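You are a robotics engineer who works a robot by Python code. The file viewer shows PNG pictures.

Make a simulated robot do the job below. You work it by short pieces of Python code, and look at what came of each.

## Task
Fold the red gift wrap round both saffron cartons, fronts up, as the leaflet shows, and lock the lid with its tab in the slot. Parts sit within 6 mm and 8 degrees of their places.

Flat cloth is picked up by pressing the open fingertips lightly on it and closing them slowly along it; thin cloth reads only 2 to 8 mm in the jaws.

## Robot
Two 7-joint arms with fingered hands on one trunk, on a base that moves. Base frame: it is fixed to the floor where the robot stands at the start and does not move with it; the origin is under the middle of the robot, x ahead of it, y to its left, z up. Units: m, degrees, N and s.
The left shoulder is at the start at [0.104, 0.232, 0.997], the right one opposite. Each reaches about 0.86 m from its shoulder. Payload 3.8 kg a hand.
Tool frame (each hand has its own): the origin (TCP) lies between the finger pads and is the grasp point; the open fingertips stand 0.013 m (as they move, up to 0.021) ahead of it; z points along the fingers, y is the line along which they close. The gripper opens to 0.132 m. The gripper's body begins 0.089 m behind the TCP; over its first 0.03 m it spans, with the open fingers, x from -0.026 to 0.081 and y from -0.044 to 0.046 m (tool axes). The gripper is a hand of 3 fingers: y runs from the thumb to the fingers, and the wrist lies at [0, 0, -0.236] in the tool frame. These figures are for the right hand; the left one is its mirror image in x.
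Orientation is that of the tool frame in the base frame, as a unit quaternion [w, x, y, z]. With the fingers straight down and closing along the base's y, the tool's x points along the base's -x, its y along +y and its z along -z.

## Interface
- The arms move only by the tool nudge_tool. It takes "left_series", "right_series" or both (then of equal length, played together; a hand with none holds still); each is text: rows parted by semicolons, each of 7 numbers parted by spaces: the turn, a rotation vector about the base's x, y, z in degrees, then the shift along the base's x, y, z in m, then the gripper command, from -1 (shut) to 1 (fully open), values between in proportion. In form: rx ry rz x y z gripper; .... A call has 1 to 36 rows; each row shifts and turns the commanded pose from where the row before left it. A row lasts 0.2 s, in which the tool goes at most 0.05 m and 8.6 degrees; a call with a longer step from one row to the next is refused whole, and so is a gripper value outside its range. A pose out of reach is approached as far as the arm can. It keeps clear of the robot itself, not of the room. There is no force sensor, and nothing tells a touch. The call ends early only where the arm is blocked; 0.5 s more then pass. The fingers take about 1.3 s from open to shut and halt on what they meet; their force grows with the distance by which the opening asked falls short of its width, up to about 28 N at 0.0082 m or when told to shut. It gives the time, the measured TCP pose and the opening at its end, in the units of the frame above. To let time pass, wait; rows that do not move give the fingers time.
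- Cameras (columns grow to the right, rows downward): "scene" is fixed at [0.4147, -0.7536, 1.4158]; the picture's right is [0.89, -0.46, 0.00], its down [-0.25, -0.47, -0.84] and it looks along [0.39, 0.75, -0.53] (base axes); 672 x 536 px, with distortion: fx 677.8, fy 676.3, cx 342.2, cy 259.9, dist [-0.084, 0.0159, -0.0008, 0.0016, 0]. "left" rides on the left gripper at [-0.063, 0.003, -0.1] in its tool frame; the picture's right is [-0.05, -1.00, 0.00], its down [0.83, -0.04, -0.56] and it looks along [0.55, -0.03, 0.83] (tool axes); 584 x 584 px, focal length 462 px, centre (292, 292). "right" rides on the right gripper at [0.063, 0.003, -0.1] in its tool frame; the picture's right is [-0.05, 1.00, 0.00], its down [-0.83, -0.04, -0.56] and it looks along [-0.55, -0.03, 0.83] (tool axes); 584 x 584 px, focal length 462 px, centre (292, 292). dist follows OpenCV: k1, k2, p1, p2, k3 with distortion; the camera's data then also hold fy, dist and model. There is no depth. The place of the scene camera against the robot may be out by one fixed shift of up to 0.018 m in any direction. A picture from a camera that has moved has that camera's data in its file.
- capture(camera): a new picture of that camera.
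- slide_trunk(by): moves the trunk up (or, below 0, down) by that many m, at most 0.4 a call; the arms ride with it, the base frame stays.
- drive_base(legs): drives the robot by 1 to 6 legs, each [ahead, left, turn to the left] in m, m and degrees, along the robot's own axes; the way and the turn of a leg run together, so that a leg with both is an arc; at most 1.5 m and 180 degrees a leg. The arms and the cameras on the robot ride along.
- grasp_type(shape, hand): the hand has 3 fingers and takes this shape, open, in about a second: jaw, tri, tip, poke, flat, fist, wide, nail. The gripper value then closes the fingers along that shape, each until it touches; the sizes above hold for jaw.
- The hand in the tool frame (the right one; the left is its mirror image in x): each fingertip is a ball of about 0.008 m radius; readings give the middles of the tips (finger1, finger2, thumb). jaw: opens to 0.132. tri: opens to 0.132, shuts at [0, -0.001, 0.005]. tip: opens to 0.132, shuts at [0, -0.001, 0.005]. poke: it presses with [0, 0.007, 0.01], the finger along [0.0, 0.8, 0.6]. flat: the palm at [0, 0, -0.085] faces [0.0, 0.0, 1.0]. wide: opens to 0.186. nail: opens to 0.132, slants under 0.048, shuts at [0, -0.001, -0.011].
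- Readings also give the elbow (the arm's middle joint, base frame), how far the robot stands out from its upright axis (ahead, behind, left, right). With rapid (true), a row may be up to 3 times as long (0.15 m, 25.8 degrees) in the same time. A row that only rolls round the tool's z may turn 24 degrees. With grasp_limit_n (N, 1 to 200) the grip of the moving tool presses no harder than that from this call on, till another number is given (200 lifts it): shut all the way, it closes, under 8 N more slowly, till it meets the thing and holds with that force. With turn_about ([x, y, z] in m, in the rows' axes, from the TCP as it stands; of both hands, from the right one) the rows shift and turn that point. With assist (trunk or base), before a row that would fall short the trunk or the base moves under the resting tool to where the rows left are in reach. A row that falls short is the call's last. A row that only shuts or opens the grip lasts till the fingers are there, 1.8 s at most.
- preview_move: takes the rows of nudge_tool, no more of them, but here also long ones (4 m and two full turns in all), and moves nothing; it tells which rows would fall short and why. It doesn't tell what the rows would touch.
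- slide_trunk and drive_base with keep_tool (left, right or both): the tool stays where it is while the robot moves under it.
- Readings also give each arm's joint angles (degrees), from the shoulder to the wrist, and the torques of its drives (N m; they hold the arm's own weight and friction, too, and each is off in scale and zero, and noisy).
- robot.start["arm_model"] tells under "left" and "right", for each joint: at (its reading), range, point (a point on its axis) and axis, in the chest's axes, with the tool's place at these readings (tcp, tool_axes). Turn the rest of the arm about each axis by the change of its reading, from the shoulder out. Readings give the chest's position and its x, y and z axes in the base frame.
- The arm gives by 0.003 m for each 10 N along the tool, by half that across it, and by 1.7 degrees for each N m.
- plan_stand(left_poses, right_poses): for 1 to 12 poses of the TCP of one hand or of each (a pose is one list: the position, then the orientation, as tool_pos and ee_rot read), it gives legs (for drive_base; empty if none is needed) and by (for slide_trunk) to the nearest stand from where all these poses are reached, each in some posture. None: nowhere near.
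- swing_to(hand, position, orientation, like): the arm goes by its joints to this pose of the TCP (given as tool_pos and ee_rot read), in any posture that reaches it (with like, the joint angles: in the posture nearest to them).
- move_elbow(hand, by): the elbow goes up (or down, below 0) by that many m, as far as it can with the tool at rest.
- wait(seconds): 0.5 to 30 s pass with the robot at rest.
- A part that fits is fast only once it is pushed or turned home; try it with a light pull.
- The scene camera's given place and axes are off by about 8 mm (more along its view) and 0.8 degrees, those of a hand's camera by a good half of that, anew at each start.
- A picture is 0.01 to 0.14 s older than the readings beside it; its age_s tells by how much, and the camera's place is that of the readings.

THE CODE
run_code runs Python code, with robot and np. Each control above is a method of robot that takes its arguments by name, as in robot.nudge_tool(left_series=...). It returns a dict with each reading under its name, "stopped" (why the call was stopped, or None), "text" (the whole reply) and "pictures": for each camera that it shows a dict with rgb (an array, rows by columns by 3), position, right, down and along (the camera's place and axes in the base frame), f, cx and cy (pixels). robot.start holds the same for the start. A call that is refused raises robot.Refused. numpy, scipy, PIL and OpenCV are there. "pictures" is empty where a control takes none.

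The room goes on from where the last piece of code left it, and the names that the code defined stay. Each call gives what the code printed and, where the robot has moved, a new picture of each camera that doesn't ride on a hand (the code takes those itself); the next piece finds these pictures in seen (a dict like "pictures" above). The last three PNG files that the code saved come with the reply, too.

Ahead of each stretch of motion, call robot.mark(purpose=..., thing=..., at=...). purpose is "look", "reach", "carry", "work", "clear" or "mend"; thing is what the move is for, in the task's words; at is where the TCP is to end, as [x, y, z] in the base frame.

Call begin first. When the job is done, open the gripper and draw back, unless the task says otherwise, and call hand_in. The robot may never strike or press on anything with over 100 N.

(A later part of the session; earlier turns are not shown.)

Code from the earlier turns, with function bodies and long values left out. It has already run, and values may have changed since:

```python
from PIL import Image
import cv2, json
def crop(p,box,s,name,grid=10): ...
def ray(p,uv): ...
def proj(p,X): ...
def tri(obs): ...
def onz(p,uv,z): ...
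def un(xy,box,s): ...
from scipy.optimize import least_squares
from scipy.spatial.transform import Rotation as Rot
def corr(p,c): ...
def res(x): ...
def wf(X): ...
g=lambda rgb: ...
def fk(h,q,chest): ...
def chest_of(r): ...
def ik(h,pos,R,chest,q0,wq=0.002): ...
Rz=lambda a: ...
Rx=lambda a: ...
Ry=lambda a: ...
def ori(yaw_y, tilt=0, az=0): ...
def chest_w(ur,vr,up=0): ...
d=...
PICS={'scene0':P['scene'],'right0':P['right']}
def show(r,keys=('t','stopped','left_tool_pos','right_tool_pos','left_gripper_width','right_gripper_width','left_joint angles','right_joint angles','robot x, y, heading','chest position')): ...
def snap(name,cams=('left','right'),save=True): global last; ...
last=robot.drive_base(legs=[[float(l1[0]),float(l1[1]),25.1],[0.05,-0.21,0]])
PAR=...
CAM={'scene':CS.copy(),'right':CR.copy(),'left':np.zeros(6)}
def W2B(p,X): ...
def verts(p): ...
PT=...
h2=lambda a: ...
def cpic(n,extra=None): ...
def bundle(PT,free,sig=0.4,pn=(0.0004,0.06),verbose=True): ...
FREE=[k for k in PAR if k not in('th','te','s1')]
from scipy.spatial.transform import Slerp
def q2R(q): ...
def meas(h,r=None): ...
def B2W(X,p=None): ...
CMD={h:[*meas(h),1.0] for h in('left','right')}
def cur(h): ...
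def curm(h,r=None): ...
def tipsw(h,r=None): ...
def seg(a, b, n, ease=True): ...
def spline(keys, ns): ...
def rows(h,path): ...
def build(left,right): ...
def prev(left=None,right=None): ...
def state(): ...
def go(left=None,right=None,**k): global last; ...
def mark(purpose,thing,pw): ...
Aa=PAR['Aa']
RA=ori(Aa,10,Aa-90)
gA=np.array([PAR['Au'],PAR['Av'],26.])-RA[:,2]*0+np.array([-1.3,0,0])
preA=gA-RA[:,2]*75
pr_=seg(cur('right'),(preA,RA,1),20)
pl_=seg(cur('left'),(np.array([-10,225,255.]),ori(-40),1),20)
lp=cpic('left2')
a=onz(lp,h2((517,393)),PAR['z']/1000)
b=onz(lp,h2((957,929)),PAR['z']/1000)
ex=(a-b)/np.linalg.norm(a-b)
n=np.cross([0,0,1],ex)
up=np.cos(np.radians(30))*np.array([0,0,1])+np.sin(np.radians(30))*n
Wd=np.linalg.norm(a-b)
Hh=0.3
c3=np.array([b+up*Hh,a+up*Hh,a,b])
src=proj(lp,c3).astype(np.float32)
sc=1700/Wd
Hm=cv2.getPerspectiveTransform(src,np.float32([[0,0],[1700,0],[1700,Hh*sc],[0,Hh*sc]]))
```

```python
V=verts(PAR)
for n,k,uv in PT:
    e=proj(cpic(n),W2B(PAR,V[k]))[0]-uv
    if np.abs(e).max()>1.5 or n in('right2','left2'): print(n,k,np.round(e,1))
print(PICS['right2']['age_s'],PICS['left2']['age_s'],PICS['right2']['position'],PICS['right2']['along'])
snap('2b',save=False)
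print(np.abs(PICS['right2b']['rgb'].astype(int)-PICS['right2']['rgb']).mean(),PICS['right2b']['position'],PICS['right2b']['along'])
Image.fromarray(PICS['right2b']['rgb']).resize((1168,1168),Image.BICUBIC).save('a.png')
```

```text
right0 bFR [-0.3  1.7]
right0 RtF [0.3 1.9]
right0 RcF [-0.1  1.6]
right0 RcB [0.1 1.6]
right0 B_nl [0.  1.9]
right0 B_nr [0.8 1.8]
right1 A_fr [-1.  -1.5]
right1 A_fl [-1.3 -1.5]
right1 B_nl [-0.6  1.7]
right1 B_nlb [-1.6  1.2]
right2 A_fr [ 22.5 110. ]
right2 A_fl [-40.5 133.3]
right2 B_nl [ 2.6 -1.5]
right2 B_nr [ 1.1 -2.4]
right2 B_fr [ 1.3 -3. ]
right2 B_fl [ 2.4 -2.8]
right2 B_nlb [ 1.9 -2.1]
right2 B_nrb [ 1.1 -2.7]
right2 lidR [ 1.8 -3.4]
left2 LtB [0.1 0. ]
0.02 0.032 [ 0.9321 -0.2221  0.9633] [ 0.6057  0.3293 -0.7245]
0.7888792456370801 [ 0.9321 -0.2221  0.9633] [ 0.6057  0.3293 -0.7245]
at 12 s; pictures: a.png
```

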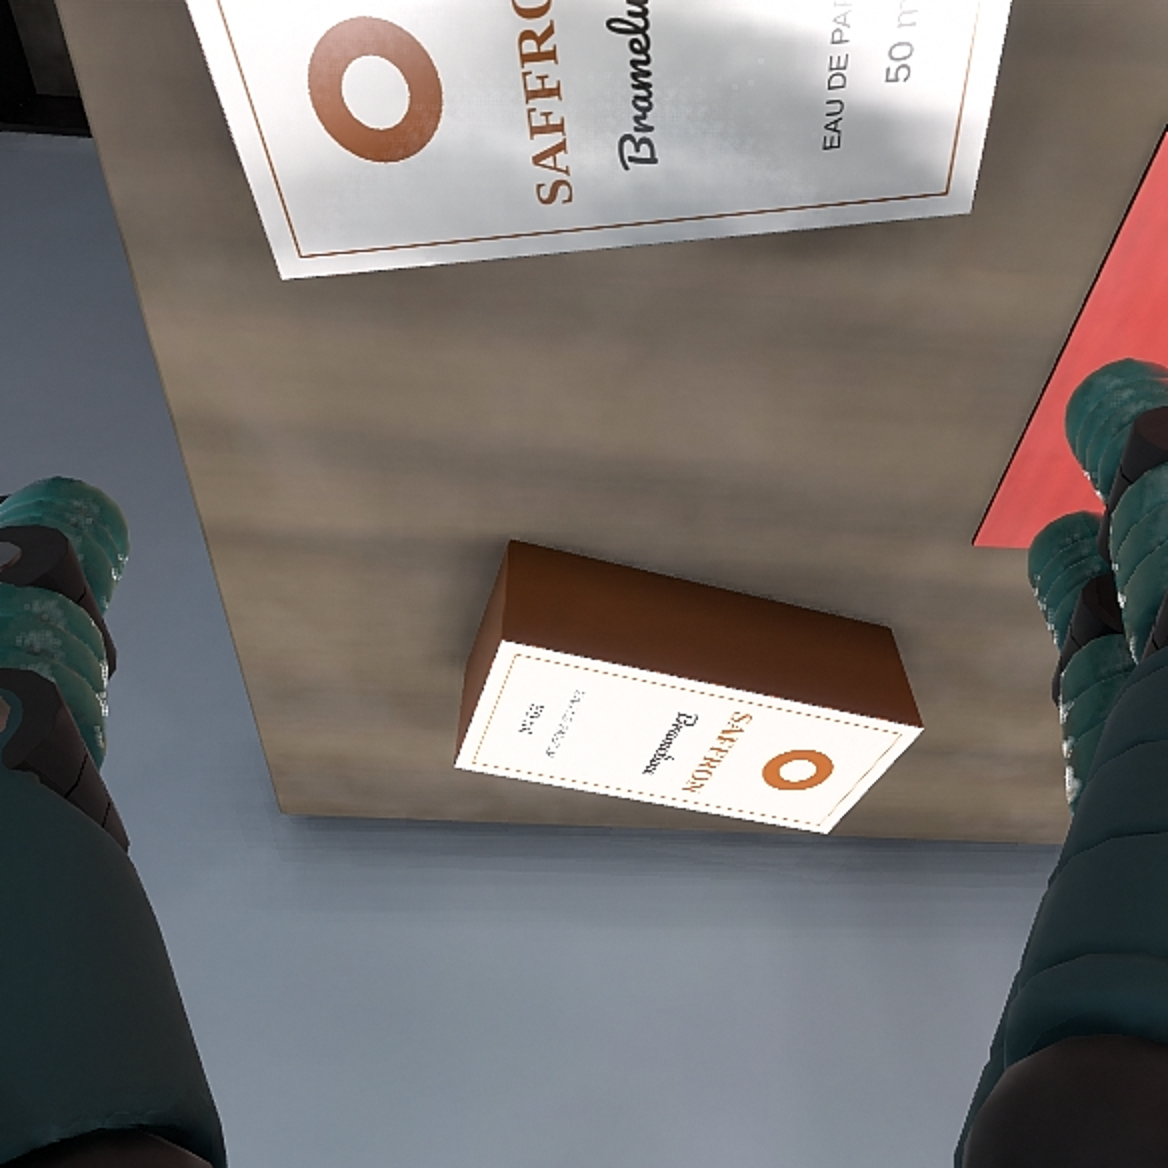

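```python
PT=[t for t in PT if not(t[0]=='right2' and t[1][0]=='A')]
bundle(PT,FREE)
def overlay(n,polys,name='a.png',s=2,box=None):
    from PIL import ImageDraw
    p=cpic(n);rgb=p['rgb'];box=box or(0,0,rgb.shape[1],rgb.shape[0])
    im=Image.fromarray(rgb).crop(box).resize(((box[2]-box[0])*s,(box[3]-box[1])*s),Image.BICUBIC);d=ImageDraw.Draw(im)
    for poly in polys:
        poly=np.array(poly,float)
        for a,b in zip(poly[:-1],poly[1:]):
            X=W2B(PAR,np.linspace(a,b,12));ok=(X-p['position'])@p['along']>0.02
            if ok.sum()>1:
                uv=(proj(p,X[ok])+0.5-box[:2])*s;d.line([tuple(q) for q in uv],fill=(0,255,0),width=1)
    im.save(name)
def wrap_polys():
    V=verts(PAR)
    L=['FtL','FcL','bFL','LcF','LtF','LtB','LcB','bBL','lidL','tabL','ttL','ttR','tabR','lidR','bBR','RcB','RtB','RtF','RcF','bFR','FcR','FtR','FtL']
    return [[V[k] for k in L],[V[k] for k in['bFL','bBL','bBR','bFR','bFL']]]
def carton_polys():
    V=verts(PAR);return [[V[c+'_'+k+b] for k in['nl','nr','fr','fl','nl']] for c in'AB' for b in('','b')]
overlay('right2',wrap_polys()+carton_polys())
p=cpic('right2')
for a in[(281,280),(971,213),(187,0),(1011,0),(375,90)]: print(B2W(onz(p,h2(a),(PAR['z']+36)/1000)))
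V=verts(PAR);print(V['A_fr'],V['A_fl'],V['A_nr'],V['A_nl'],B2W(p['position']))
crop(seen['scene'],(420,190,640,340),6,'b.png')
```

```text
cost 74.63208410223311 n 318
{'x': (781.5, 0.9), 'y': (-96.7, 0.7), 'z': (777.3, 2.7), 'yaw': (24.8, 0.1), 'hl': (65.9, 0.2), 'hw': (60.3, 0.2), 'sw': (42.3, 0.2), 'sf': (49.9, 0.2), 'sb': (57.6, 0.3), 'sa': (-13.6, 0.2), 'fw': (43.6, 0.2), 'ff': (40.3, 0.3), 'ft': (17.5, 0.2), 'bw': (46.5, 0.4), 'll': (126.1, 0.4), 'lw': (60.0, 0.2), 'tw': (18.9, 0.3), 'tl': (22.0, 0.6), 'tt': (14.0, 0.4), 's0': (3.8, 0.4), 'sl': (20.6, 0.2), 'Au': (176.1, 0.4), 'Av': (-168.7, 0.4), 'Aa': (96.2, 0.2), 'Bu': (286.8, 0.7), 'Bv': (-136.5, 0.3), 'Ba': (76.2, 0.1), 'cl': (118.3, 0.3), 'cw': (56.0, 0.3), 'ch': (37.1, 0.2)}
scene [-3.3021 -1.6491 14.1404] [-1.1405  1.0185  0.2546]
right [-0.2018 -0.4487 -7.4621] [-0.2414 -0.0321 -0.2664]
left [-3.1829 -0.9055 -0.7502] [ 0.0726 -0.3812 -0.0134]
left1 [-0.0655 -0.0127 -0.0157] [ 0.0019 -0.0119 -0.0014]
left2 [ 0.0152 -0.0032  0.0028] [0.0002 0.002  0.001 ]
right0 [ 0.0019  0.1528 -0.0058] [-0.0239  0.0145 -0.0175]
right1 [-0.161   0.4117 -0.1759] [-0.0416 -0.034   0.022 ]
right2 [ 0.1552 -0.6931  0.0952] [ 0.0634  0.0176 -0.0116]
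[ 155.9153 -226.3942   36.    ]
[ 136.7214 -108.8442   36.    ]
[ 113.6067 -232.9424   36.    ]
[ 106.1479 -113.9056   36.    ]
[ 123.919  -206.9259   36.    ]
[ 210.3092 -224.5461   36.1005] [ 197.5851 -106.9245   36.1005] [ 154.6097 -230.5715   36.1005] [ 141.8857 -112.95     36.1005] [  78.6262 -177.6139  191.0605]
at 12 s; pictures: a.png, b.png
```

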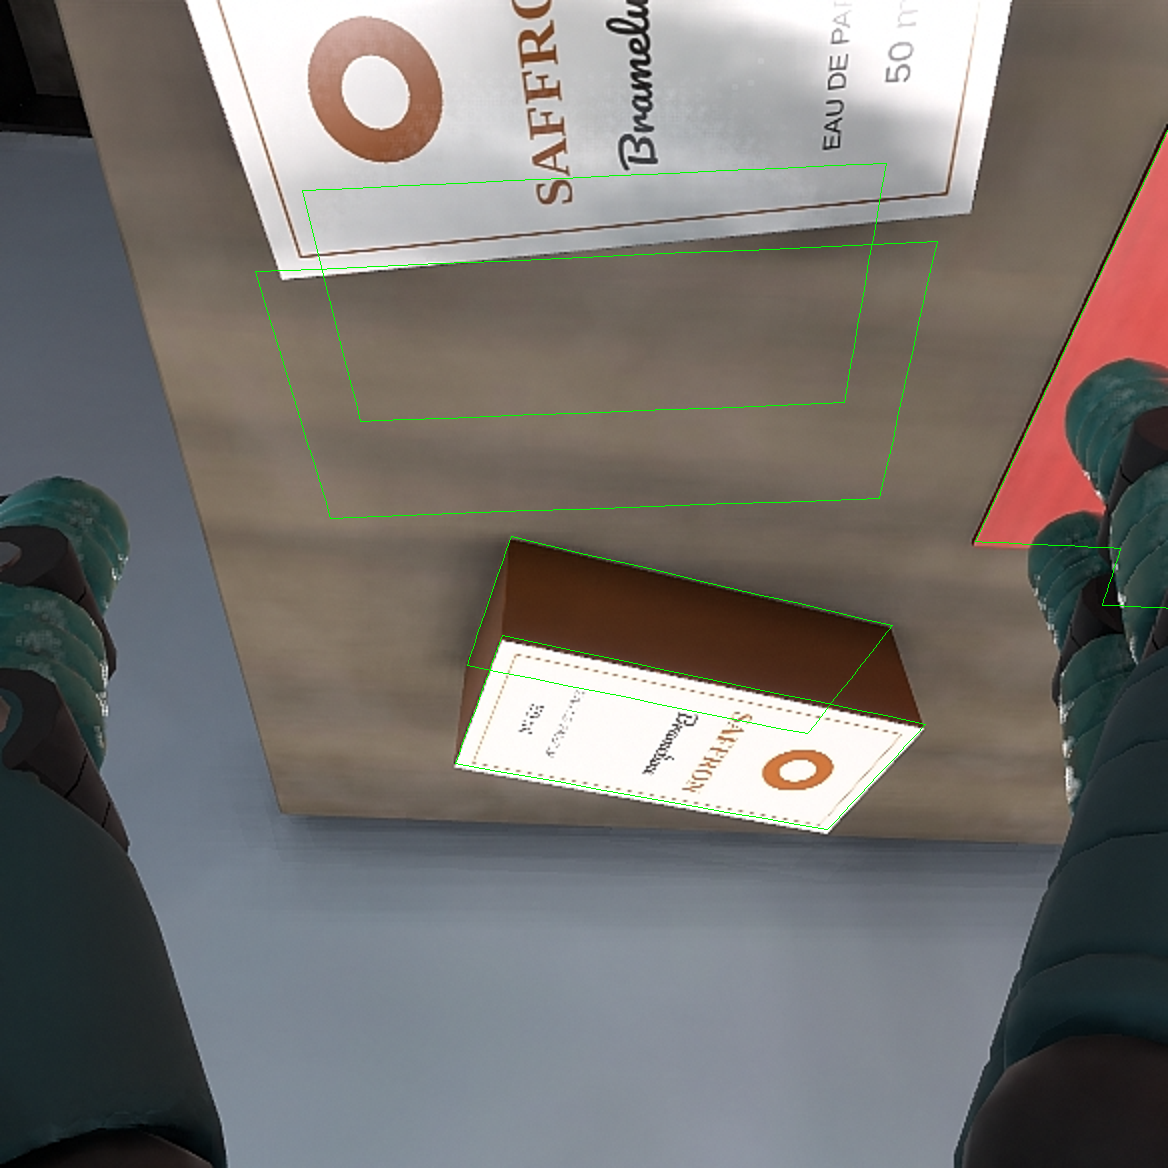

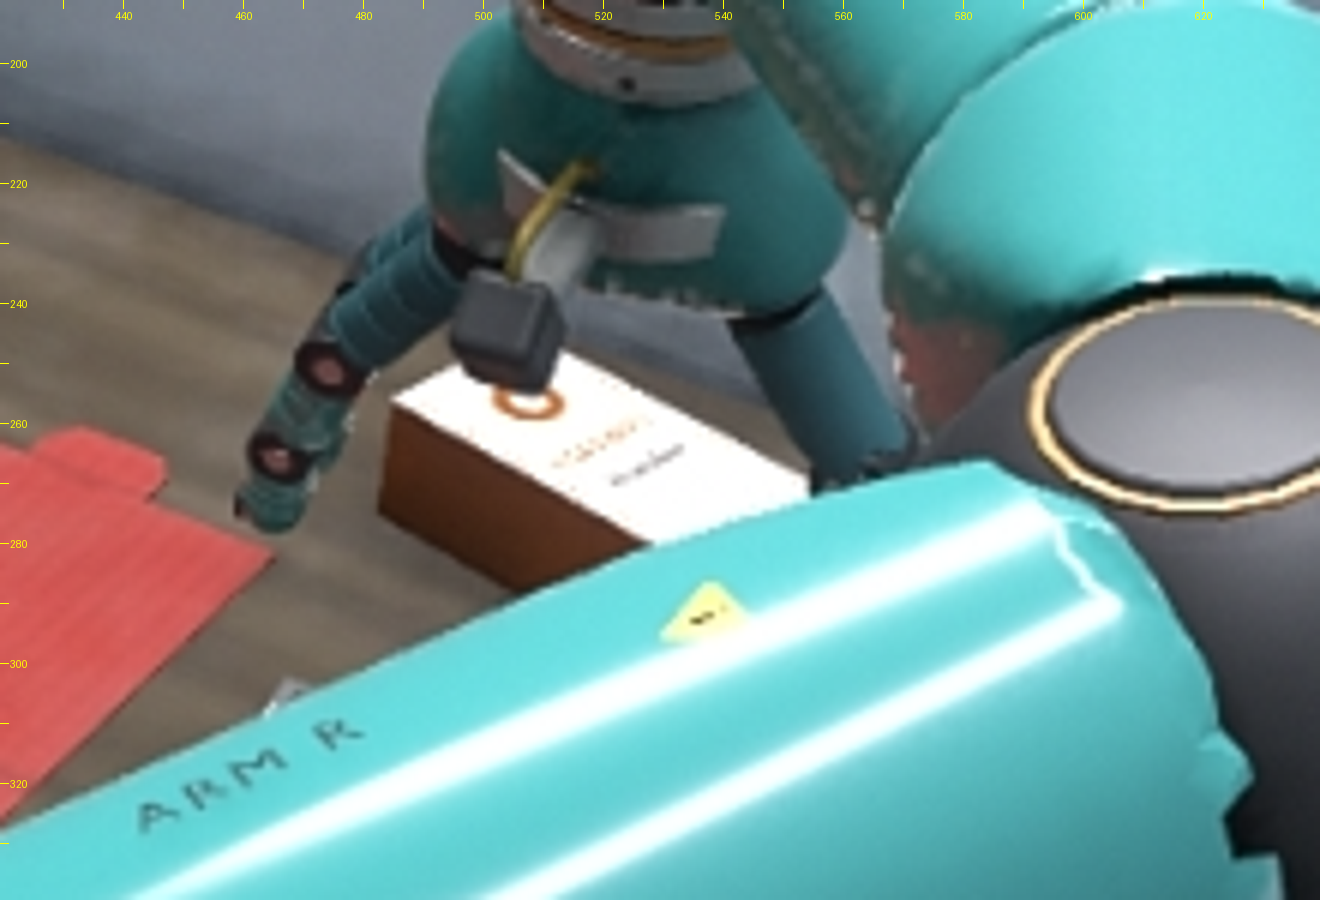

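```python
def sphere_poly(n,c,r):
    p=cpic(n);o=B2W(p['position']);d=c-o;L=np.linalg.norm(d);d/=L
    a=np.cross(d,[0.3,0.2,1]);a/=np.linalg.norm(a);b=np.cross(d,a);t=np.linspace(0,2*np.pi,25)
    rr=r*np.sqrt(1-r*r/L/L);return c-d*r*r/L+rr*(np.outer(np.cos(t),a)+np.outer(np.sin(t),b))
tp=tipsw('right');print(tp,last['right_fingertips'])
overlay('right2',[sphere_poly('right2',c,8) for c in tp],'a.png',6,(0,220,90,340))
overlay('right2',[sphere_poly('right2',c,8) for c in tp],'b.png',6,(494,160,584,340))
ia,ib=Image.open('a.png'),Image.open('b.png');im=Image.new('RGB',(1080,1080));im.paste(ia,(0,0));im.paste(ib,(540,0));im.save('a.png')
tp=tipsw('left')
overlay('left2',[sphere_poly('left2',c,8) for c in tp],'c.png',6,(0,170,90,350))
overlay('left2',[sphere_poly('left2',c,8) for c in tp],'b.png',6,(494,220,584,340))
ia,ib=Image.open('c.png'),Image.open('b.png');im=Image.new('RGB',(1080,1080));im.paste(ia,(0,0));im.paste(ib,(540,0));im.save('b.png')
import os;os.remove('c.png')
```

```text
[[ 142.3915  -97.6566   90.3684]
 [ 165.3649  -94.5786   94.2742]
 [ 171.0733 -244.8714   94.3216]] [[0.0121, 0.0741, 0.0051], [-0.0114, 0.0746, 0.0052], [-0.0005, -0.0754, 0.0039]]
at 12 s; pictures: a.png, b.png
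```

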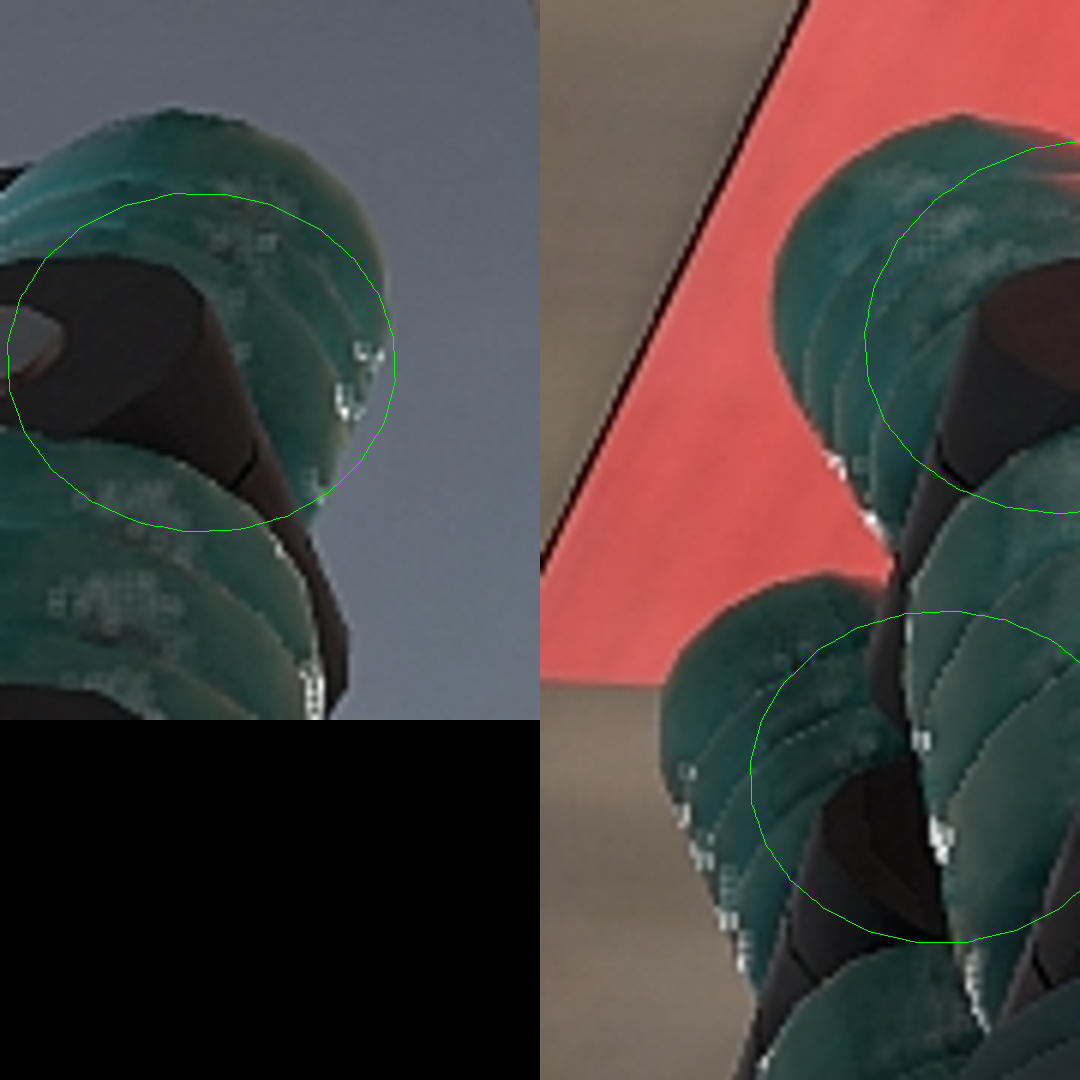

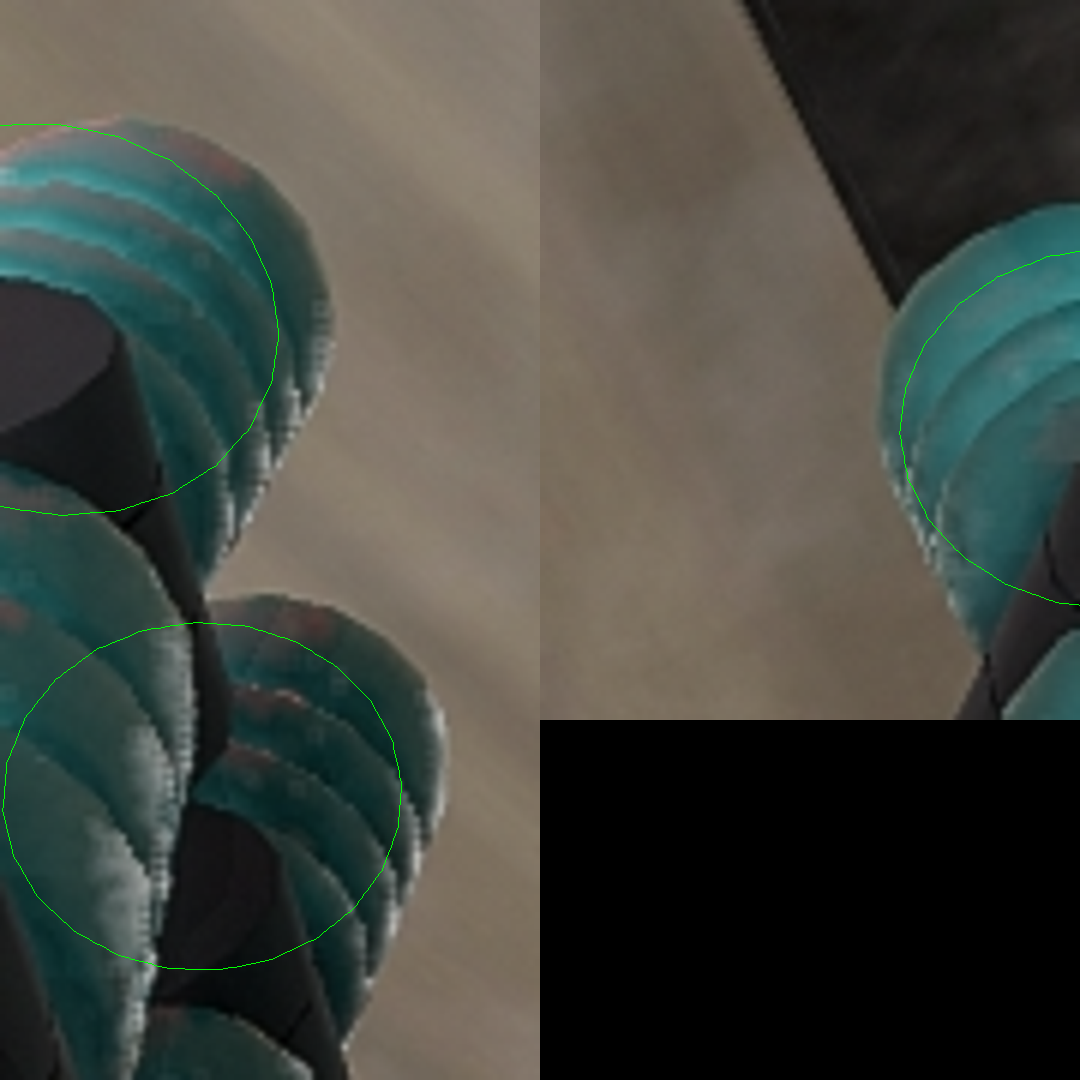

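```python
TIPOBS={'right':[((12,74.3,5),532.2,178.7,-1),((-12,74.3,5),513.5,254.8,-1),((0,-75.3,3.7),63.7,237.8,1)],
        'left':[((-12,74.3,5),54.8,189.2,1),((12,74.3,5),74,268.5,1),((0,-75.3,3.7),549.8,253.3,-1)]}
TOOLCAM={}
for h in('left','right'):
    p=PICS[h+'2'];tp_,tR=meas(h,p['r'])
    TOOLCAM[h]=dict(position=tR.T@(p['position']-tp_),right=tR.T@p['right'],down=tR.T@p['down'],along=tR.T@p['along'],f=p['f'],cx=292,cy=292)
    print(h,TOOLCAM[h])
PAR.setdefault('rv',9.);PAR.setdefault('dzv',0.)
def tipres(p,cs):
    r=[(p['rv']-8.8)/0.7,p['dzv']/1.5]
    for h,L in TIPOBS.items():
        q=corr(TOOLCAM[h],cs[h])
        for c,u,v,sg in L:
            X=(np.array(c)+[0,0,p['dzv']])-q['position']*1000;x,y,z=X@q['right'],X@q['down'],X@q['along']
            a=(u-292)/q['f'];b=(v-292)/q['f']
            r+=[(sg*(a*z-x)/np.hypot(1,a)-p['rv'])/0.4,((y-b*z)/np.hypot(1,b)-p['rv'])/0.5]
    return np.array(r)
def bundle(PT,free,sig=0.45,pn=(0.0005,0.08),verbose=True):
    names=sorted({n for n,_,_ in PT if not n.startswith('scene')});cams=['scene','right','left']
    p0=dict(PAR);G={n:([k for m,k,uv in PT if m==n],np.array([uv for m,k,uv in PT if m==n])) for n in sorted({n for n,_,_ in PT})}
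    def unpack(x):
        p=dict(PAR);p.update(zip(free,x[:len(free)]));c=x[len(free):].reshape(-1,6)*1e-3
        return p,dict(zip(cams,c[:3])),dict(zip(names,c[3:]))
    def f(x):
        p,cs,ex=unpack(x);V=verts(p);r=[cs['scene'][:3]/0.010,cs['scene'][3:]/np.radians(0.6),tipres(p,cs)]
        for c in('right','left'): r+=[cs[c][:3]/0.003,cs[c][3:]/np.radians(0.35)]
        for n in names: r+=[ex[n][:3]/pn[0],ex[n][3:]/np.radians(pn[1])]
        for n,(ks,uv) in G.items():
            q=corr(PICS[n],cs[PICS[n]['cam']])
            if n in ex:q=corr(q,ex[n])
            r.append(((proj(q,W2B(p,[V[k] for k in ks]))-uv)/sig).ravel())
        r.append([(p[k]-p0[k])/30 for k in free])
        return np.concatenate(r)
    x0=np.concatenate([[PAR[k] for k in free],np.concatenate([CAM[c] for c in cams])*1e3,np.zeros(6*len(names))])
    s=least_squares(f,x0,loss='soft_l1',f_scale=2);p,cs,ex=unpack(s.x)
    sd=np.sqrt(np.diag(np.linalg.inv(s.jac.T@s.jac)))
    PAR.update(p);CAM.update(cs)
    print('cost',round(s.cost),'n',len(s.fun),' '.join('%s=%.1f(%.1f)'%(k,p[k],e) for k,e in zip(free,sd)))
    for c in cams:print(c,cs[c][:3]*1000,np.degrees(cs[c][3:]))
    if verbose:
        for n in names:print(n,np.round(ex[n][:3]*1000,1),np.round(np.degrees(ex[n][3:]),2))
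    return ex
FREE=[k for k in PAR if k not in('th','te','s1')]
ex=bundle(PT,FREE);print(tipres(PAR,CAM))
p=cpic('right2',ex['right2'])
a,b=[B2W(onz(p,h2(a),(PAR['z']+PAR['ch']-1)/1000)) for a in[(281,280),(971,213)]]
d=(b-a)/np.linalg.norm(b-a);A2=(a+b)/2-PAR['cw']/2*np.array([d[1],-d[0],0]);Aa=np.degrees(np.arctan2(d[1],d[0]));print(np.linalg.norm(b-a),A2,Aa)
```

```text
Traceback (most recent call last):
  File "code16", line 6, in <module>
    p=PICS[h+'2'];tp_,tR=meas(h,p['r'])
                                ~^^^^^
KeyError: 'r'
at 12 s; pictures: none, as the robot has not moved
```

```python
def snap(name,cams=('left','right'),save=True):
    for c in cams:
        r=robot.capture(camera=c);p=r['pictures'][c];p['cam']=c;PICS[c+name]=p
        p['r']={k:v for k,v in last.items() if k not in('pictures','text')}
        if save: Image.fromarray(p['rgb']).resize((p['rgb'].shape[1]*2,p['rgb'].shape[0]*2),Image.BICUBIC).save(c+'.png')
TOOLCAM={}
for h in('left','right'):
    p=PICS[h+'2'];tp_,tR=meas(h)
    TOOLCAM[h]=dict(position=tR.T@(p['position']-tp_),right=tR.T@p['right'],down=tR.T@p['down'],along=tR.T@p['along'],f=p['f'],cx=292,cy=292)
    print(h,TOOLCAM[h])
PAR.setdefault('rv',9.);PAR.setdefault('dzv',0.)
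def tipres(p,cs):
    r=[(p['rv']-8.8)/0.7,p['dzv']/1.5]
    for h,L in TIPOBS.items():
        q=corr(TOOLCAM[h],cs[h])
        for c,u,v,sg in L:
            X=(np.array(c)+[0,0,p['dzv']])-q['position']*1000;x,y,z=X@q['right'],X@q['down'],X@q['along']
            a=(u-292)/q['f'];b=(v-292)/q['f']
            r+=[(sg*(a*z-x)/np.hypot(1,a)-p['rv'])/0.4,((y-b*z)/np.hypot(1,b)-p['rv'])/0.5]
    return np.array(r)
def bundle(PT,free,sig=0.45,pn=(0.0005,0.08),verbose=True):
    names=sorted({n for n,_,_ in PT if not n.startswith('scene')});cams=['scene','right','left']
    p0=dict(PAR);G={n:([k for m,k,uv in PT if m==n],np.array([uv for m,k,uv in PT if m==n])) for n in sorted({n for n,_,_ in PT})}
    def unpack(x):
        p=dict(PAR);p.update(zip(free,x[:len(free)]));c=x[len(free):].reshape(-1,6)*1e-3
        return p,dict(zip(cams,c[:3])),dict(zip(names,c[3:]))
    def f(x):
        p,cs,ex=unpack(x);V=verts(p);r=[cs['scene'][:3]/0.010,cs['scene'][3:]/np.radians(0.6),tipres(p,cs)]
        for c in('right','left'): r+=[cs[c][:3]/0.003,cs[c][3:]/np.radians(0.35)]
        for n in names: r+=[ex[n][:3]/pn[0],ex[n][3:]/np.radians(pn[1])]
        for n,(ks,uv) in G.items():
            q=corr(PICS[n],cs[PICS[n]['cam']])
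            if n in ex:q=corr(q,ex[n])
            r.append(((proj(q,W2B(p,[V[k] for k in ks]))-uv)/sig).ravel())
        r.append([(p[k]-p0[k])/30 for k in free])
        return np.concatenate(r)
    x0=np.concatenate([[PAR[k] for k in free],np.concatenate([CAM[c] for c in cams])*1e3,np.zeros(6*len(names))])
    s=least_squares(f,x0,loss='soft_l1',f_scale=2);p,cs,ex=unpack(s.x)
    sd=np.sqrt(np.diag(np.linalg.inv(s.jac.T@s.jac)))
    PAR.update(p);CAM.update(cs)
    print('cost',round(s.cost),'n',len(s.fun),' '.join('%s=%.1f(%.1f)'%(k,p[k],e) for k,e in zip(free,sd)))
    for c in cams:print(c,cs[c][:3]*1000,np.degrees(cs[c][3:]))
    if verbose:
        for n in names:print(n,np.round(ex[n][:3]*1000,1),np.round(np.degrees(ex[n][3:]),2))
    return ex
FREE=[k for k in PAR if k not in('th','te','s1')]
ex=bundle(PT,FREE);print(tipres(PAR,CAM))
p=cpic('right2',ex['right2'])
a,b=[B2W(onz(p,h2(a),(PAR['z']+PAR['ch']-1)/1000)) for a in[(281,280),(971,213)]]
d=(b-a)/np.linalg.norm(b-a);A2=(a+b)/2-PAR['cw']/2*np.array([d[1],-d[0],0]);Aa=np.degrees(np.arctan2(d[1],d[0]));print(np.linalg.norm(b-a),A2,Aa)
```

```text
left {'position': array([-0.0633,  0.0027, -0.0993]), 'right': array([-0.0502, -0.9987,  0.0002]), 'down': array([ 0.8309, -0.0418, -0.5549]), 'along': array([ 0.5541, -0.0276,  0.8319]), 'f': 461.7, 'cx': 292, 'cy': 292}
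right {'position': array([ 0.0616,  0.0012, -0.1002]), 'right': array([-0.0518,  0.9987, -0.    ]), 'down': array([-0.8302, -0.0431, -0.5558]), 'along': array([-0.5551, -0.0288,  0.8314]), 'f': 461.7, 'cx': 292, 'cy': 292}
cost 69 n 334 x=780.6(0.5) y=-95.5(0.4) z=781.2(1.8) yaw=24.8(0.1) hl=65.6(0.1) hw=60.1(0.1) sw=42.1(0.2) sf=49.7(0.2) sb=57.5(0.3) sa=-13.4(0.3) fw=43.5(0.2) ff=40.2(0.4) ft=17.5(0.3) bw=46.4(0.4) ll=125.6(0.4) lw=59.8(0.2) tw=18.8(0.3) tl=21.8(0.6) tt=14.0(0.5) s0=3.8(0.5) sl=20.5(0.2) Au=175.6(0.4) Av=-168.2(0.3) Aa=96.2(0.2) Bu=285.9(0.6) Bv=-136.0(0.3) Ba=76.2(0.1) cl=117.9(0.3) cw=55.8(0.3) ch=37.0(0.2) rv=8.5(0.6) dzv=0.8(1.4)
scene [-4.2246 -4.8463 15.725 ] [-1.1438  0.9996  0.2566]
right [ 2.0305  1.4942 -9.6425] [-0.2078 -0.0484 -0.3108]
left [-4.2382 -0.7834 -1.9814] [-0.1197 -0.278   0.1587]
left1 [-0.2 -0.1 -0.1] [ 0.02 -0.03 -0.03]
left2 [0.1 0.1 0.1] [-0.03  0.02  0.  ]
right0 [-0.2  0.2  0.1] [-0.04 -0.02  0.  ]
right1 [-0.2  0.3 -0. ] [-0.03 -0.05  0.03]
right2 [ 0.1 -0.6 -0.1] [ 0.06  0.03 -0.01]
[-0.4497  0.5321  0.3261 -1.8109  0.0152 -0.0528 -0.3449  1.9536  0.2379 -1.5736 -0.286   0.0799 -0.0156  1.0397]
118.10882520426269 [ 117.5401 -171.4386   35.9553] 99.32564703734931
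at 12 s; pictures: none, as the robot has not moved
```

```python
TOOLCAM['right']['position']=np.array([0.063,0.003,-0.1]);TOOLCAM['left']['position']=np.array([-0.063,0.003,-0.1])
for h,s in(('right',1),('left',-1)):
    TOOLCAM[h].update(right=np.array([-0.051,s*0.9987,0]),down=np.array([-s*0.8305,-0.0425,-0.5553]),along=np.array([-s*0.5546,-0.0283,0.8316]))
def toolfrompic(n):
    p=PICS[n];t=TOOLCAM[p['cam']]
    M=np.stack([p['right'],p['down'],p['along']],1)@np.stack([t['right'],t['down'],t['along']],1).T
    M=Rot.from_matrix(M).as_matrix()
    return B2W(p['position']-M@t['position']),Rz(PAR['yaw']).T@M
ex=bundle(PT,FREE);print(tipres(PAR,CAM))
for h in('left','right'): print(h,toolfrompic(h+'2')[0],cur(h)[0],curm(h)[0],B2W(fk(h,last[h+'_joint angles'],chest_of(last))[0]))
p=cpic('right2',ex['right2'])
a,b=[B2W(onz(p,h2(a),(PAR['z']+PAR['ch']-1)/1000)) for a in[(281,280),(971,213)]]
d=(b-a)/np.linalg.norm(b-a);A2=(a+b)/2-PAR['cw']/2*np.array([d[1],-d[0],0]);Aa=np.degrees(np.arctan2(d[1],d[0]));print(np.linalg.norm(b-a),A2,Aa)
```

```text
cost 70 n 334 x=781.9(0.5) y=-96.2(0.4) z=780.7(1.9) yaw=24.9(0.1) hl=65.7(0.1) hw=60.2(0.1) sw=42.2(0.2) sf=49.8(0.2) sb=57.5(0.3) sa=-13.4(0.3) fw=43.5(0.2) ff=40.2(0.4) ft=17.5(0.3) bw=46.5(0.4) ll=125.7(0.4) lw=59.9(0.2) tw=18.8(0.3) tl=21.9(0.6) tt=14.0(0.5) s0=3.8(0.5) sl=20.5(0.2) Au=175.8(0.4) Av=-168.5(0.3) Aa=96.2(0.2) Bu=286.2(0.6) Bv=-136.2(0.3) Ba=76.2(0.1) cl=118.1(0.3) cw=55.9(0.3) ch=37.0(0.2) rv=8.4(0.6) dzv=0.8(1.4)
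scene [-1.0082 -4.78   14.4818] [-1.1514  0.8852  0.2016]
right [ 0.2029  2.8612 -9.0706] [-0.1826  0.026  -0.3941]
left [-4.1834 -1.3172 -1.9026] [-0.1106 -0.2223  0.0734]
left1 [ 0.   0.  -0.2] [ 0.01  0.03 -0.01]
left2 [-0.3  0.2  0. ] [-0.03 -0.04 -0.03]
right0 [-0.2  0.  -0.1] [-0.04 -0.02 -0.01]
right1 [-0.2  0.2 -0.1] [-0.02 -0.04  0.03]
right2 [ 0.4 -1.   0.1] [ 0.09  0.06 -0.01]
[-0.5771  0.538   0.2066 -1.0975 -0.2162  0.6205  0.0806  1.9452 -0.0954 -1.8187 -0.4655 -0.2797 -0.2724  1.38  ]
left [-10.3135 222.2782 249.5586] [-10.0856 223.2391 249.0209] [ -9.9357 222.3766 250.3114] [-10.0094 223.6385 250.3328]
right [ 162.1886 -172.3436   94.8713] [ 161.4748 -171.5893   93.8815] [ 160.6328 -170.6919   94.4114] [ 160.7569 -170.5179   93.9247]
118.48027931674537 [ 117.6135 -171.8121   36.0188] 99.33348279165173
at 12 s; pictures: none, as the robot has not moved
```

```python
RA=ori(Aa,10,Aa-90)
gA=np.array([A2[0]-1.3,A2[1],24.])
pr_=spline([cur('right'),(gA-RA[:,2]*42,RA,1),(gA,RA,1)],[4,4])
mark('reach','saffron carton',gA)
go(None,pr_);snap('3',cams=('right',))
```

```text
right 8 rows, max step [0.021 0.793]
t 14.4
left meas [-10.1 223.6 250.8] err [-0.1  0.3  1.8] rot err [-0.  -0.   0.2] w 0.1318 q [146.7, 68.7, -68.9, 99.0, -58.8, 112.0, -148.6] elbow [-117.  472.  364.]
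right meas [ 116.9 -173.    23.6] err [ 0.6 -1.2 -0.4] rot err [-0.2 -0.1  0. ] w 0.132 q [131.6, 78.6, -94.6, 102.0, 97.6, -73.9, -48.7] elbow [-138. -381.  296.]
at 14 s; pictures: scene, right.png
```

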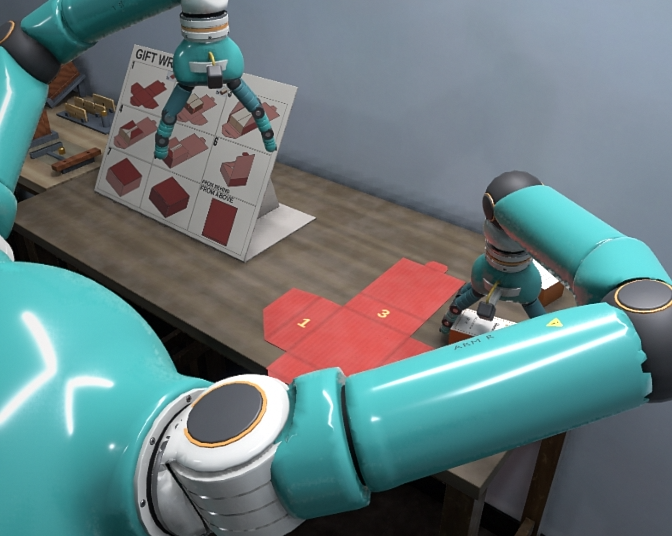

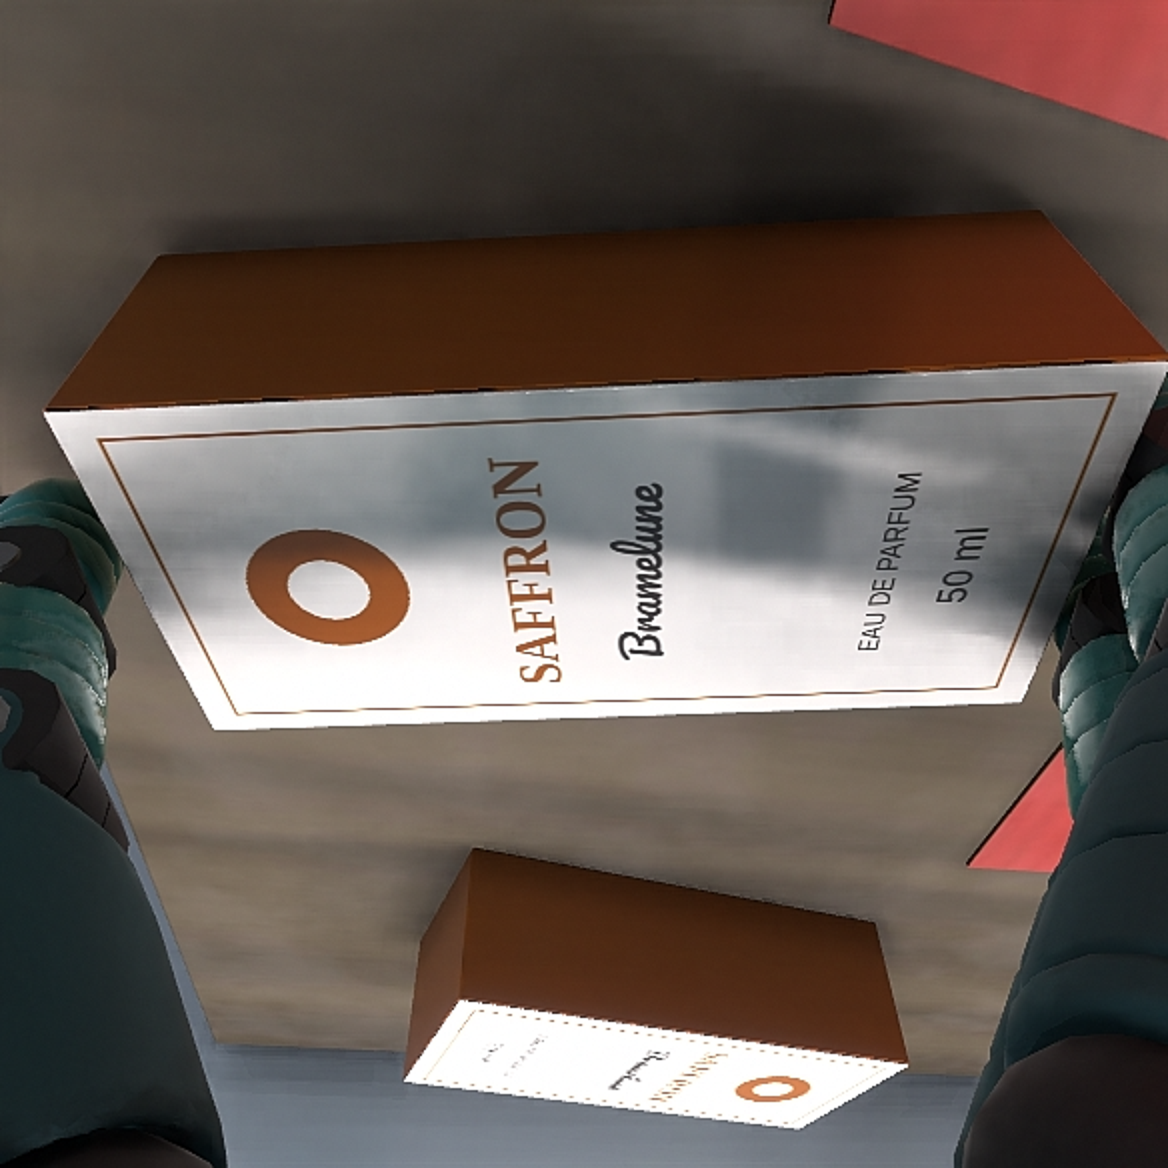

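```python
mark('reach','saffron carton',gA)
c=cur('right');go(None,[(c[0],c[1],0.55)],grasp_limit_n=12)
print(last['right_fingertips']);snap('4',cams=('right',))
_verts=verts
CARTS=['C']
def verts(p):
    V=_verts(p)
    for c in CARTS:
        R=Rz(p[c+'a']);ce=np.array([p[c+'u'],p[c+'v'],p.get(c+'z',-p['th'])])
        for n,a,b in(('nl',1,1),('nr',-1,1),('fr',-1,-1),('fl',1,-1)):
            q=ce+R@np.array([a*p['cl']/2,b*p['cw']/2,0])
            V[c+'_'+n]=q+[0,0,p['ch']];V[c+'_'+n+'b']=q
    return V
PAR.update(Cu=A2[0],Cv=A2[1],Ca=Aa);FREE+=['Cu','Cv','Ca']
PT+=[('right2','C_fr',h2((281,280))),('right2','C_fl',h2((971,213)))]
for k,a in dict(C_nr=(44,412),C_fr=(216,730),C_fl=(1021,702),C_nrb=(160,256),C_nlb=(1042,210),B_nl=(908,1066),B_nr=(459,1000),B_fr=(404,1081),B_fl=(802,1129),B_nrb=(473,848),B_nlb=(875,923),B_frb=(420,943),lidR=(968,865),RtB=(830,23)).items(): PT.append(('right3',k,h2(a)))
ex=bundle(PT,FREE,pn=(0.0007,0.12))
print(cur('right')[0])
```

```text
right 1 rows, max step [0. 0.]
t 15.6
left meas [ -9.9 223.6 250.3] err [0.2 0.3 1.3] rot err [0.1 0.  0.2] w 0.1318 q [146.7, 68.7, -69.0, 99.1, -58.8, 111.9, -148.6] elbow [-117.  472.  364.]
right meas [ 116.9 -172.7   23.9] err [ 0.6 -0.9 -0.1] rot err [-0.2 -0.1  0. ] w 0.1219 q [131.7, 78.6, -94.5, 102.0, 97.6, -74.0, -48.7] elbow [-138. -381.  296.]
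[[0.0119, 0.0685, 0.0072], [-0.0125, 0.0661, 0.0057], [0.0005, -0.0647, 0.0059]]
cost 153 n 375 x=782.4(0.6) y=-95.9(0.5) z=780.6(1.9) yaw=25.1(0.1) hl=65.8(0.1) hw=60.3(0.1) sw=42.3(0.2) sf=49.9(0.2) sb=58.0(0.3) sa=-13.4(0.3) fw=43.6(0.2) ff=40.2(0.4) ft=17.6(0.3) bw=46.4(0.4) ll=125.6(0.5) lw=60.1(0.3) tw=18.8(0.3) tl=22.2(0.6) tt=14.0(0.5) s0=3.8(0.5) sl=20.6(0.2) Au=175.9(0.4) Av=-168.7(0.3) Aa=96.2(0.2) Bu=286.1(0.6) Bv=-136.4(0.3) Ba=76.1(0.1) cl=118.5(0.3) cw=56.3(0.2) ch=37.5(0.2) rv=8.3(0.6) dzv=0.6(1.4) Cu=114.0(0.3) Cv=-171.7(0.3) Ca=99.7(0.1)
scene [ 1.3101 -5.3755 13.3965] [-1.1683  0.7521  0.1237]
right [ 0.1255  3.0917 -9.6868] [-0.2466  0.0308 -0.4302]
left [-4.2805 -1.168  -2.3864] [-0.1481 -0.1923  0.0308]
left1 [-0.2 -0.1 -0.5] [ 0.04  0.02 -0.06]
left2 [-0.4  0.4  0.1] [-0.07 -0.05 -0.05]
right0 [-0.4 -0.  -0.1] [ 0.01 -0.01 -0.08]
right1 [-0.2  0.6  0.4] [ 0.03 -0.01 -0.05]
right2 [ 2.  -2.8 -1.6] [-0.2  -0.21  0.11]
right3 [-1.1 -0.1  0.5] [0.18 0.19 0.04]
[ 115.3951 -172.075    24.1374]
at 16 s; pictures: scene, right.png
```

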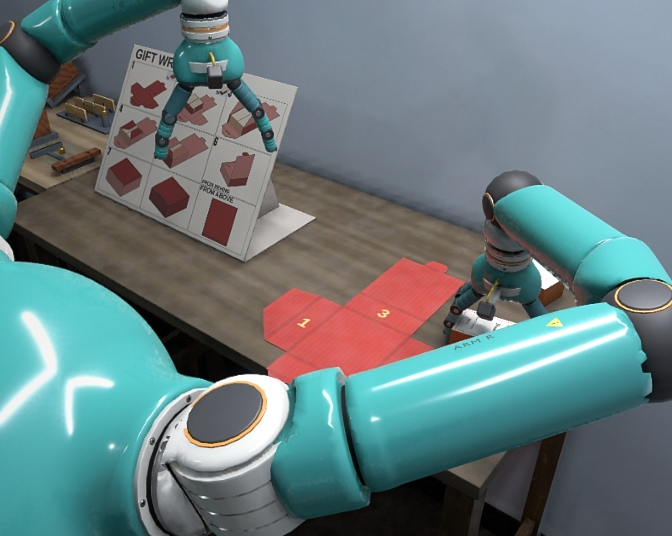

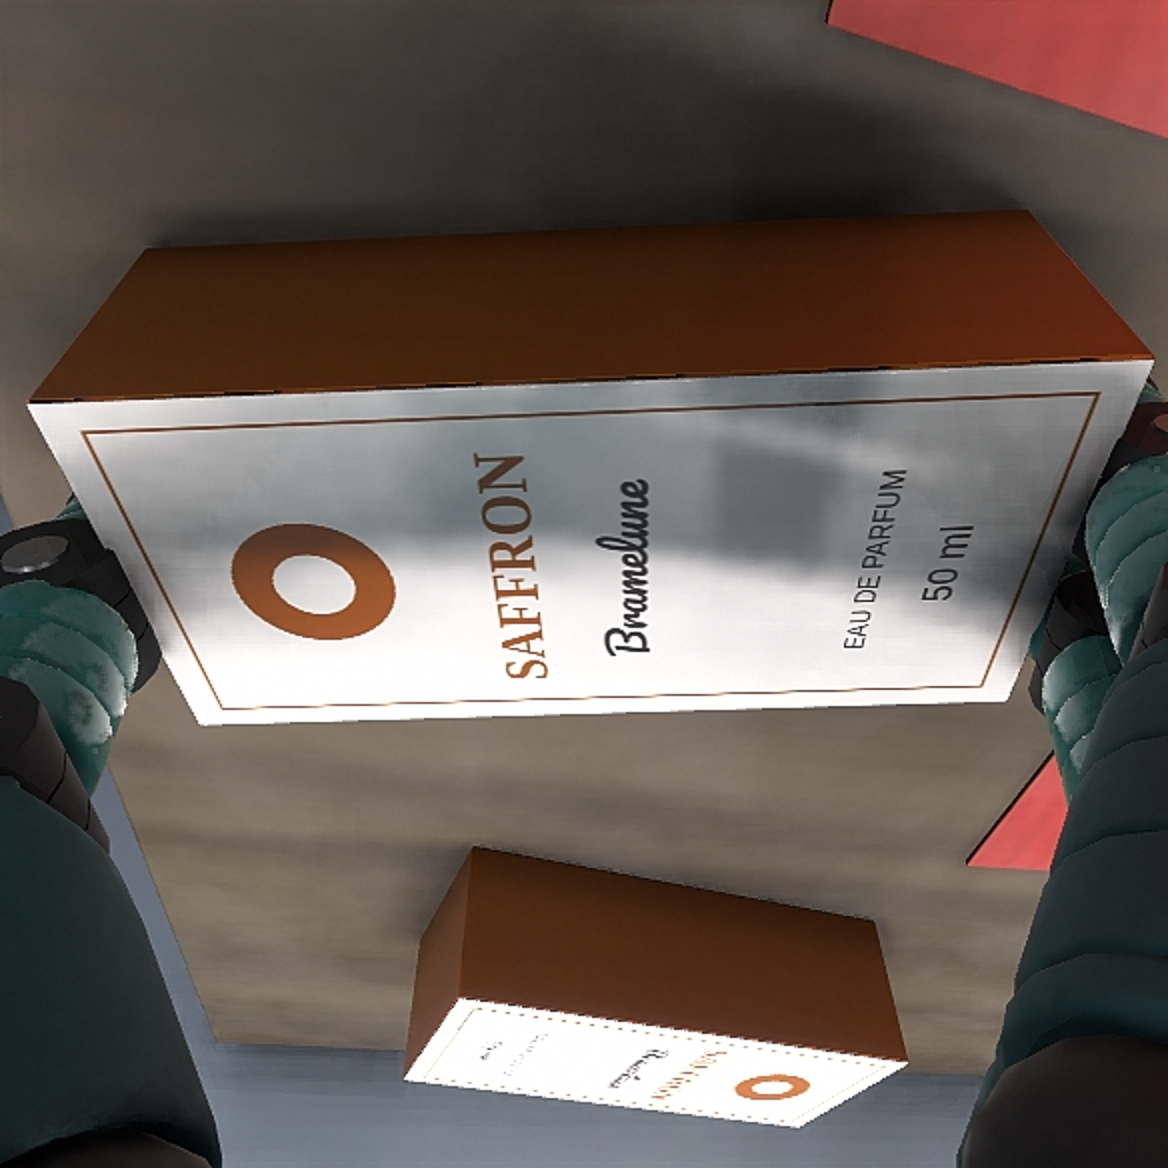

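```python
PT=[t for t in PT if not(t[0]=='right2' and t[1][0]=='C')]
ex=bundle(PT,FREE,pn=(0.0007,0.12))
def boxpts(keys):
    S=dict(nl=(1,1),nr=(-1,1),fr=(-1,-1),fl=(1,-1))
    return np.array([[S[k[:2]][0]*PAR['cl']/2,S[k[:2]][1]*PAR['cw']/2,0 if k.endswith('b') else PAR['ch']] for k in keys])
def inhand(obs,h='right'):
    q=corr(TOOLCAM[h],CAM[h]);X=boxpts(list(obs));uv=np.array([h2(a) for a in obs.values()])
    R0=ori(0).T
    s=least_squares(lambda x:(proj(q,(X@(Rot.from_rotvec(x[3:]).as_matrix()@R0).T+x[:3])/1000)-uv).ravel(),[0,0,25,0,0,0])
    print('pnp rms',np.sqrt(np.mean(s.fun**2)));return s.x[:3],Rot.from_rotvec(s.x[3:]).as_matrix()@R0
tC,RC=inhand(dict(nr=(27,403),nl=(1154,359),fr=(201,725),fl=(1006,701),nrb=(147,249),nlb=(1027,210)))
c=cur('right');print(tC,'carton now',c[0]+c[1]@tC,Rot.from_matrix(c[1]@RC).as_euler('xyz',degrees=True))
def place_pose(u,v,z,a,tC,RC):
    R=Rz(a)@RC.T;return np.array([u,v,z])-R@tC,R
pp,Rp=place_pose(3.8,28.9,14,180,tC,RC)
mid=Slerp([0,1],Rot.from_matrix([c[1],Rp]))
pr_=spline([c,(c[0]+[-4,4,28],mid(0.04).as_matrix(),c[2]),((c[0]+pp)/2+[0,0,32],mid(0.52).as_matrix(),c[2]),(pp,Rp,c[2])],[3,6,7])
print(pp);r=prev(None,pr_)
```

```text
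cost 83 n 371 x=782.2(0.5) y=-95.9(0.5) z=781.0(1.9) yaw=25.0(0.1) hl=65.7(0.1) hw=60.2(0.1) sw=42.2(0.2) sf=49.8(0.2) sb=57.6(0.2) sa=-13.4(0.3) fw=43.5(0.2) ff=40.2(0.4) ft=17.5(0.3) bw=46.5(0.4) ll=125.7(0.4) lw=60.0(0.2) tw=18.8(0.3) tl=22.0(0.6) tt=14.0(0.5) s0=3.8(0.5) sl=20.5(0.2) Au=175.6(0.4) Av=-168.5(0.3) Aa=96.2(0.2) Bu=286.1(0.5) Bv=-136.2(0.3) Ba=76.2(0.1) cl=117.9(0.3) cw=55.7(0.2) ch=37.4(0.1) rv=8.4(0.6) dzv=0.7(1.4) Cu=112.9(0.3) Cv=-171.3(0.3) Ca=99.7(0.1)
scene [-0.5875 -5.0551 14.7354] [-1.1438  0.8575  0.1242]
right [ 0.0161  2.8577 -9.1753] [-0.2452  0.088  -0.4333]
left [-4.2794 -1.3191 -1.9866] [-0.1238 -0.1883  0.0696]
left1 [-0.1 -0.  -0.4] [ 0.02  0.03 -0.05]
left2 [-0.4  0.3  0. ] [-0.05 -0.06 -0.05]
right0 [-0.3  0.1  0. ] [-0.02 -0.04 -0.03]
right1 [-0.1  0.5 -0. ] [-0.   -0.05  0.01]
right2 [ 0.7 -0.5  0.3] [ 0.08  0.07 -0.05]
right3 [-0.2 -0.9 -0.6] [-0.02  0.02  0.09]
pnp rms 0.27961770996953894
[ 8.6417  0.9303 24.4763] carton now [ 111.3561 -171.8464   -1.8862] [ 0.0968 -0.1203 99.2409]
[ 4.6753 33.1172 39.6141]
right 16 rows, max step [0.023 6.461]
every row is in reach
right fingertips at the last pose, as now bent (base frame): [[0.715, -0.103, 0.811], [0.707, -0.08, 0.817], [0.831, -0.036, 0.815]]
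at 16 s; pictures: scene
```

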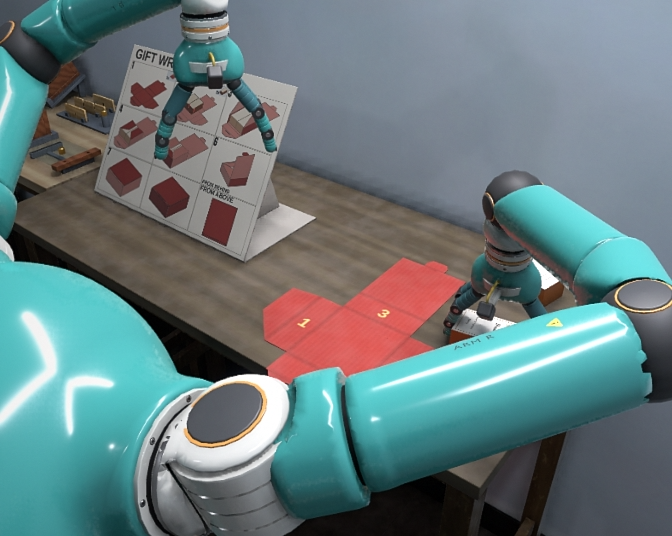

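```python
mark('carry','saffron carton',pp-[0,0,14])
go(None,pr_);print(last['right_fingertips']);snap('5',cams=('right',))
overlay('right5',wrap_polys(),'right.png')
```

```text
right 16 rows, max step [0.023 6.461]
t 19.3
left meas [ -9.4 223.5 249.5] err [0.7 0.4 0.8] rot err [0.1 0.  0.2] w 0.1318 q [146.1, 68.8, -69.1, 99.5, -59.1, 111.4, -148.7] elbow [-119.  471.  366.]
right meas [ 5.2 32.8 40. ] err [ 0.5 -0.3  0.4] rot err [-0.1  0.1 -0. ] w 0.1216 q [131.7, 59.0, -84.0, 111.5, 105.3, -74.8, -100.3] elbow [ -75. -293.  294.]
[[0.0119, 0.0685, 0.0072], [-0.0125, 0.0661, 0.0057], [0.0005, -0.0647, 0.0059]]
at 19 s; pictures: scene, right.png
```

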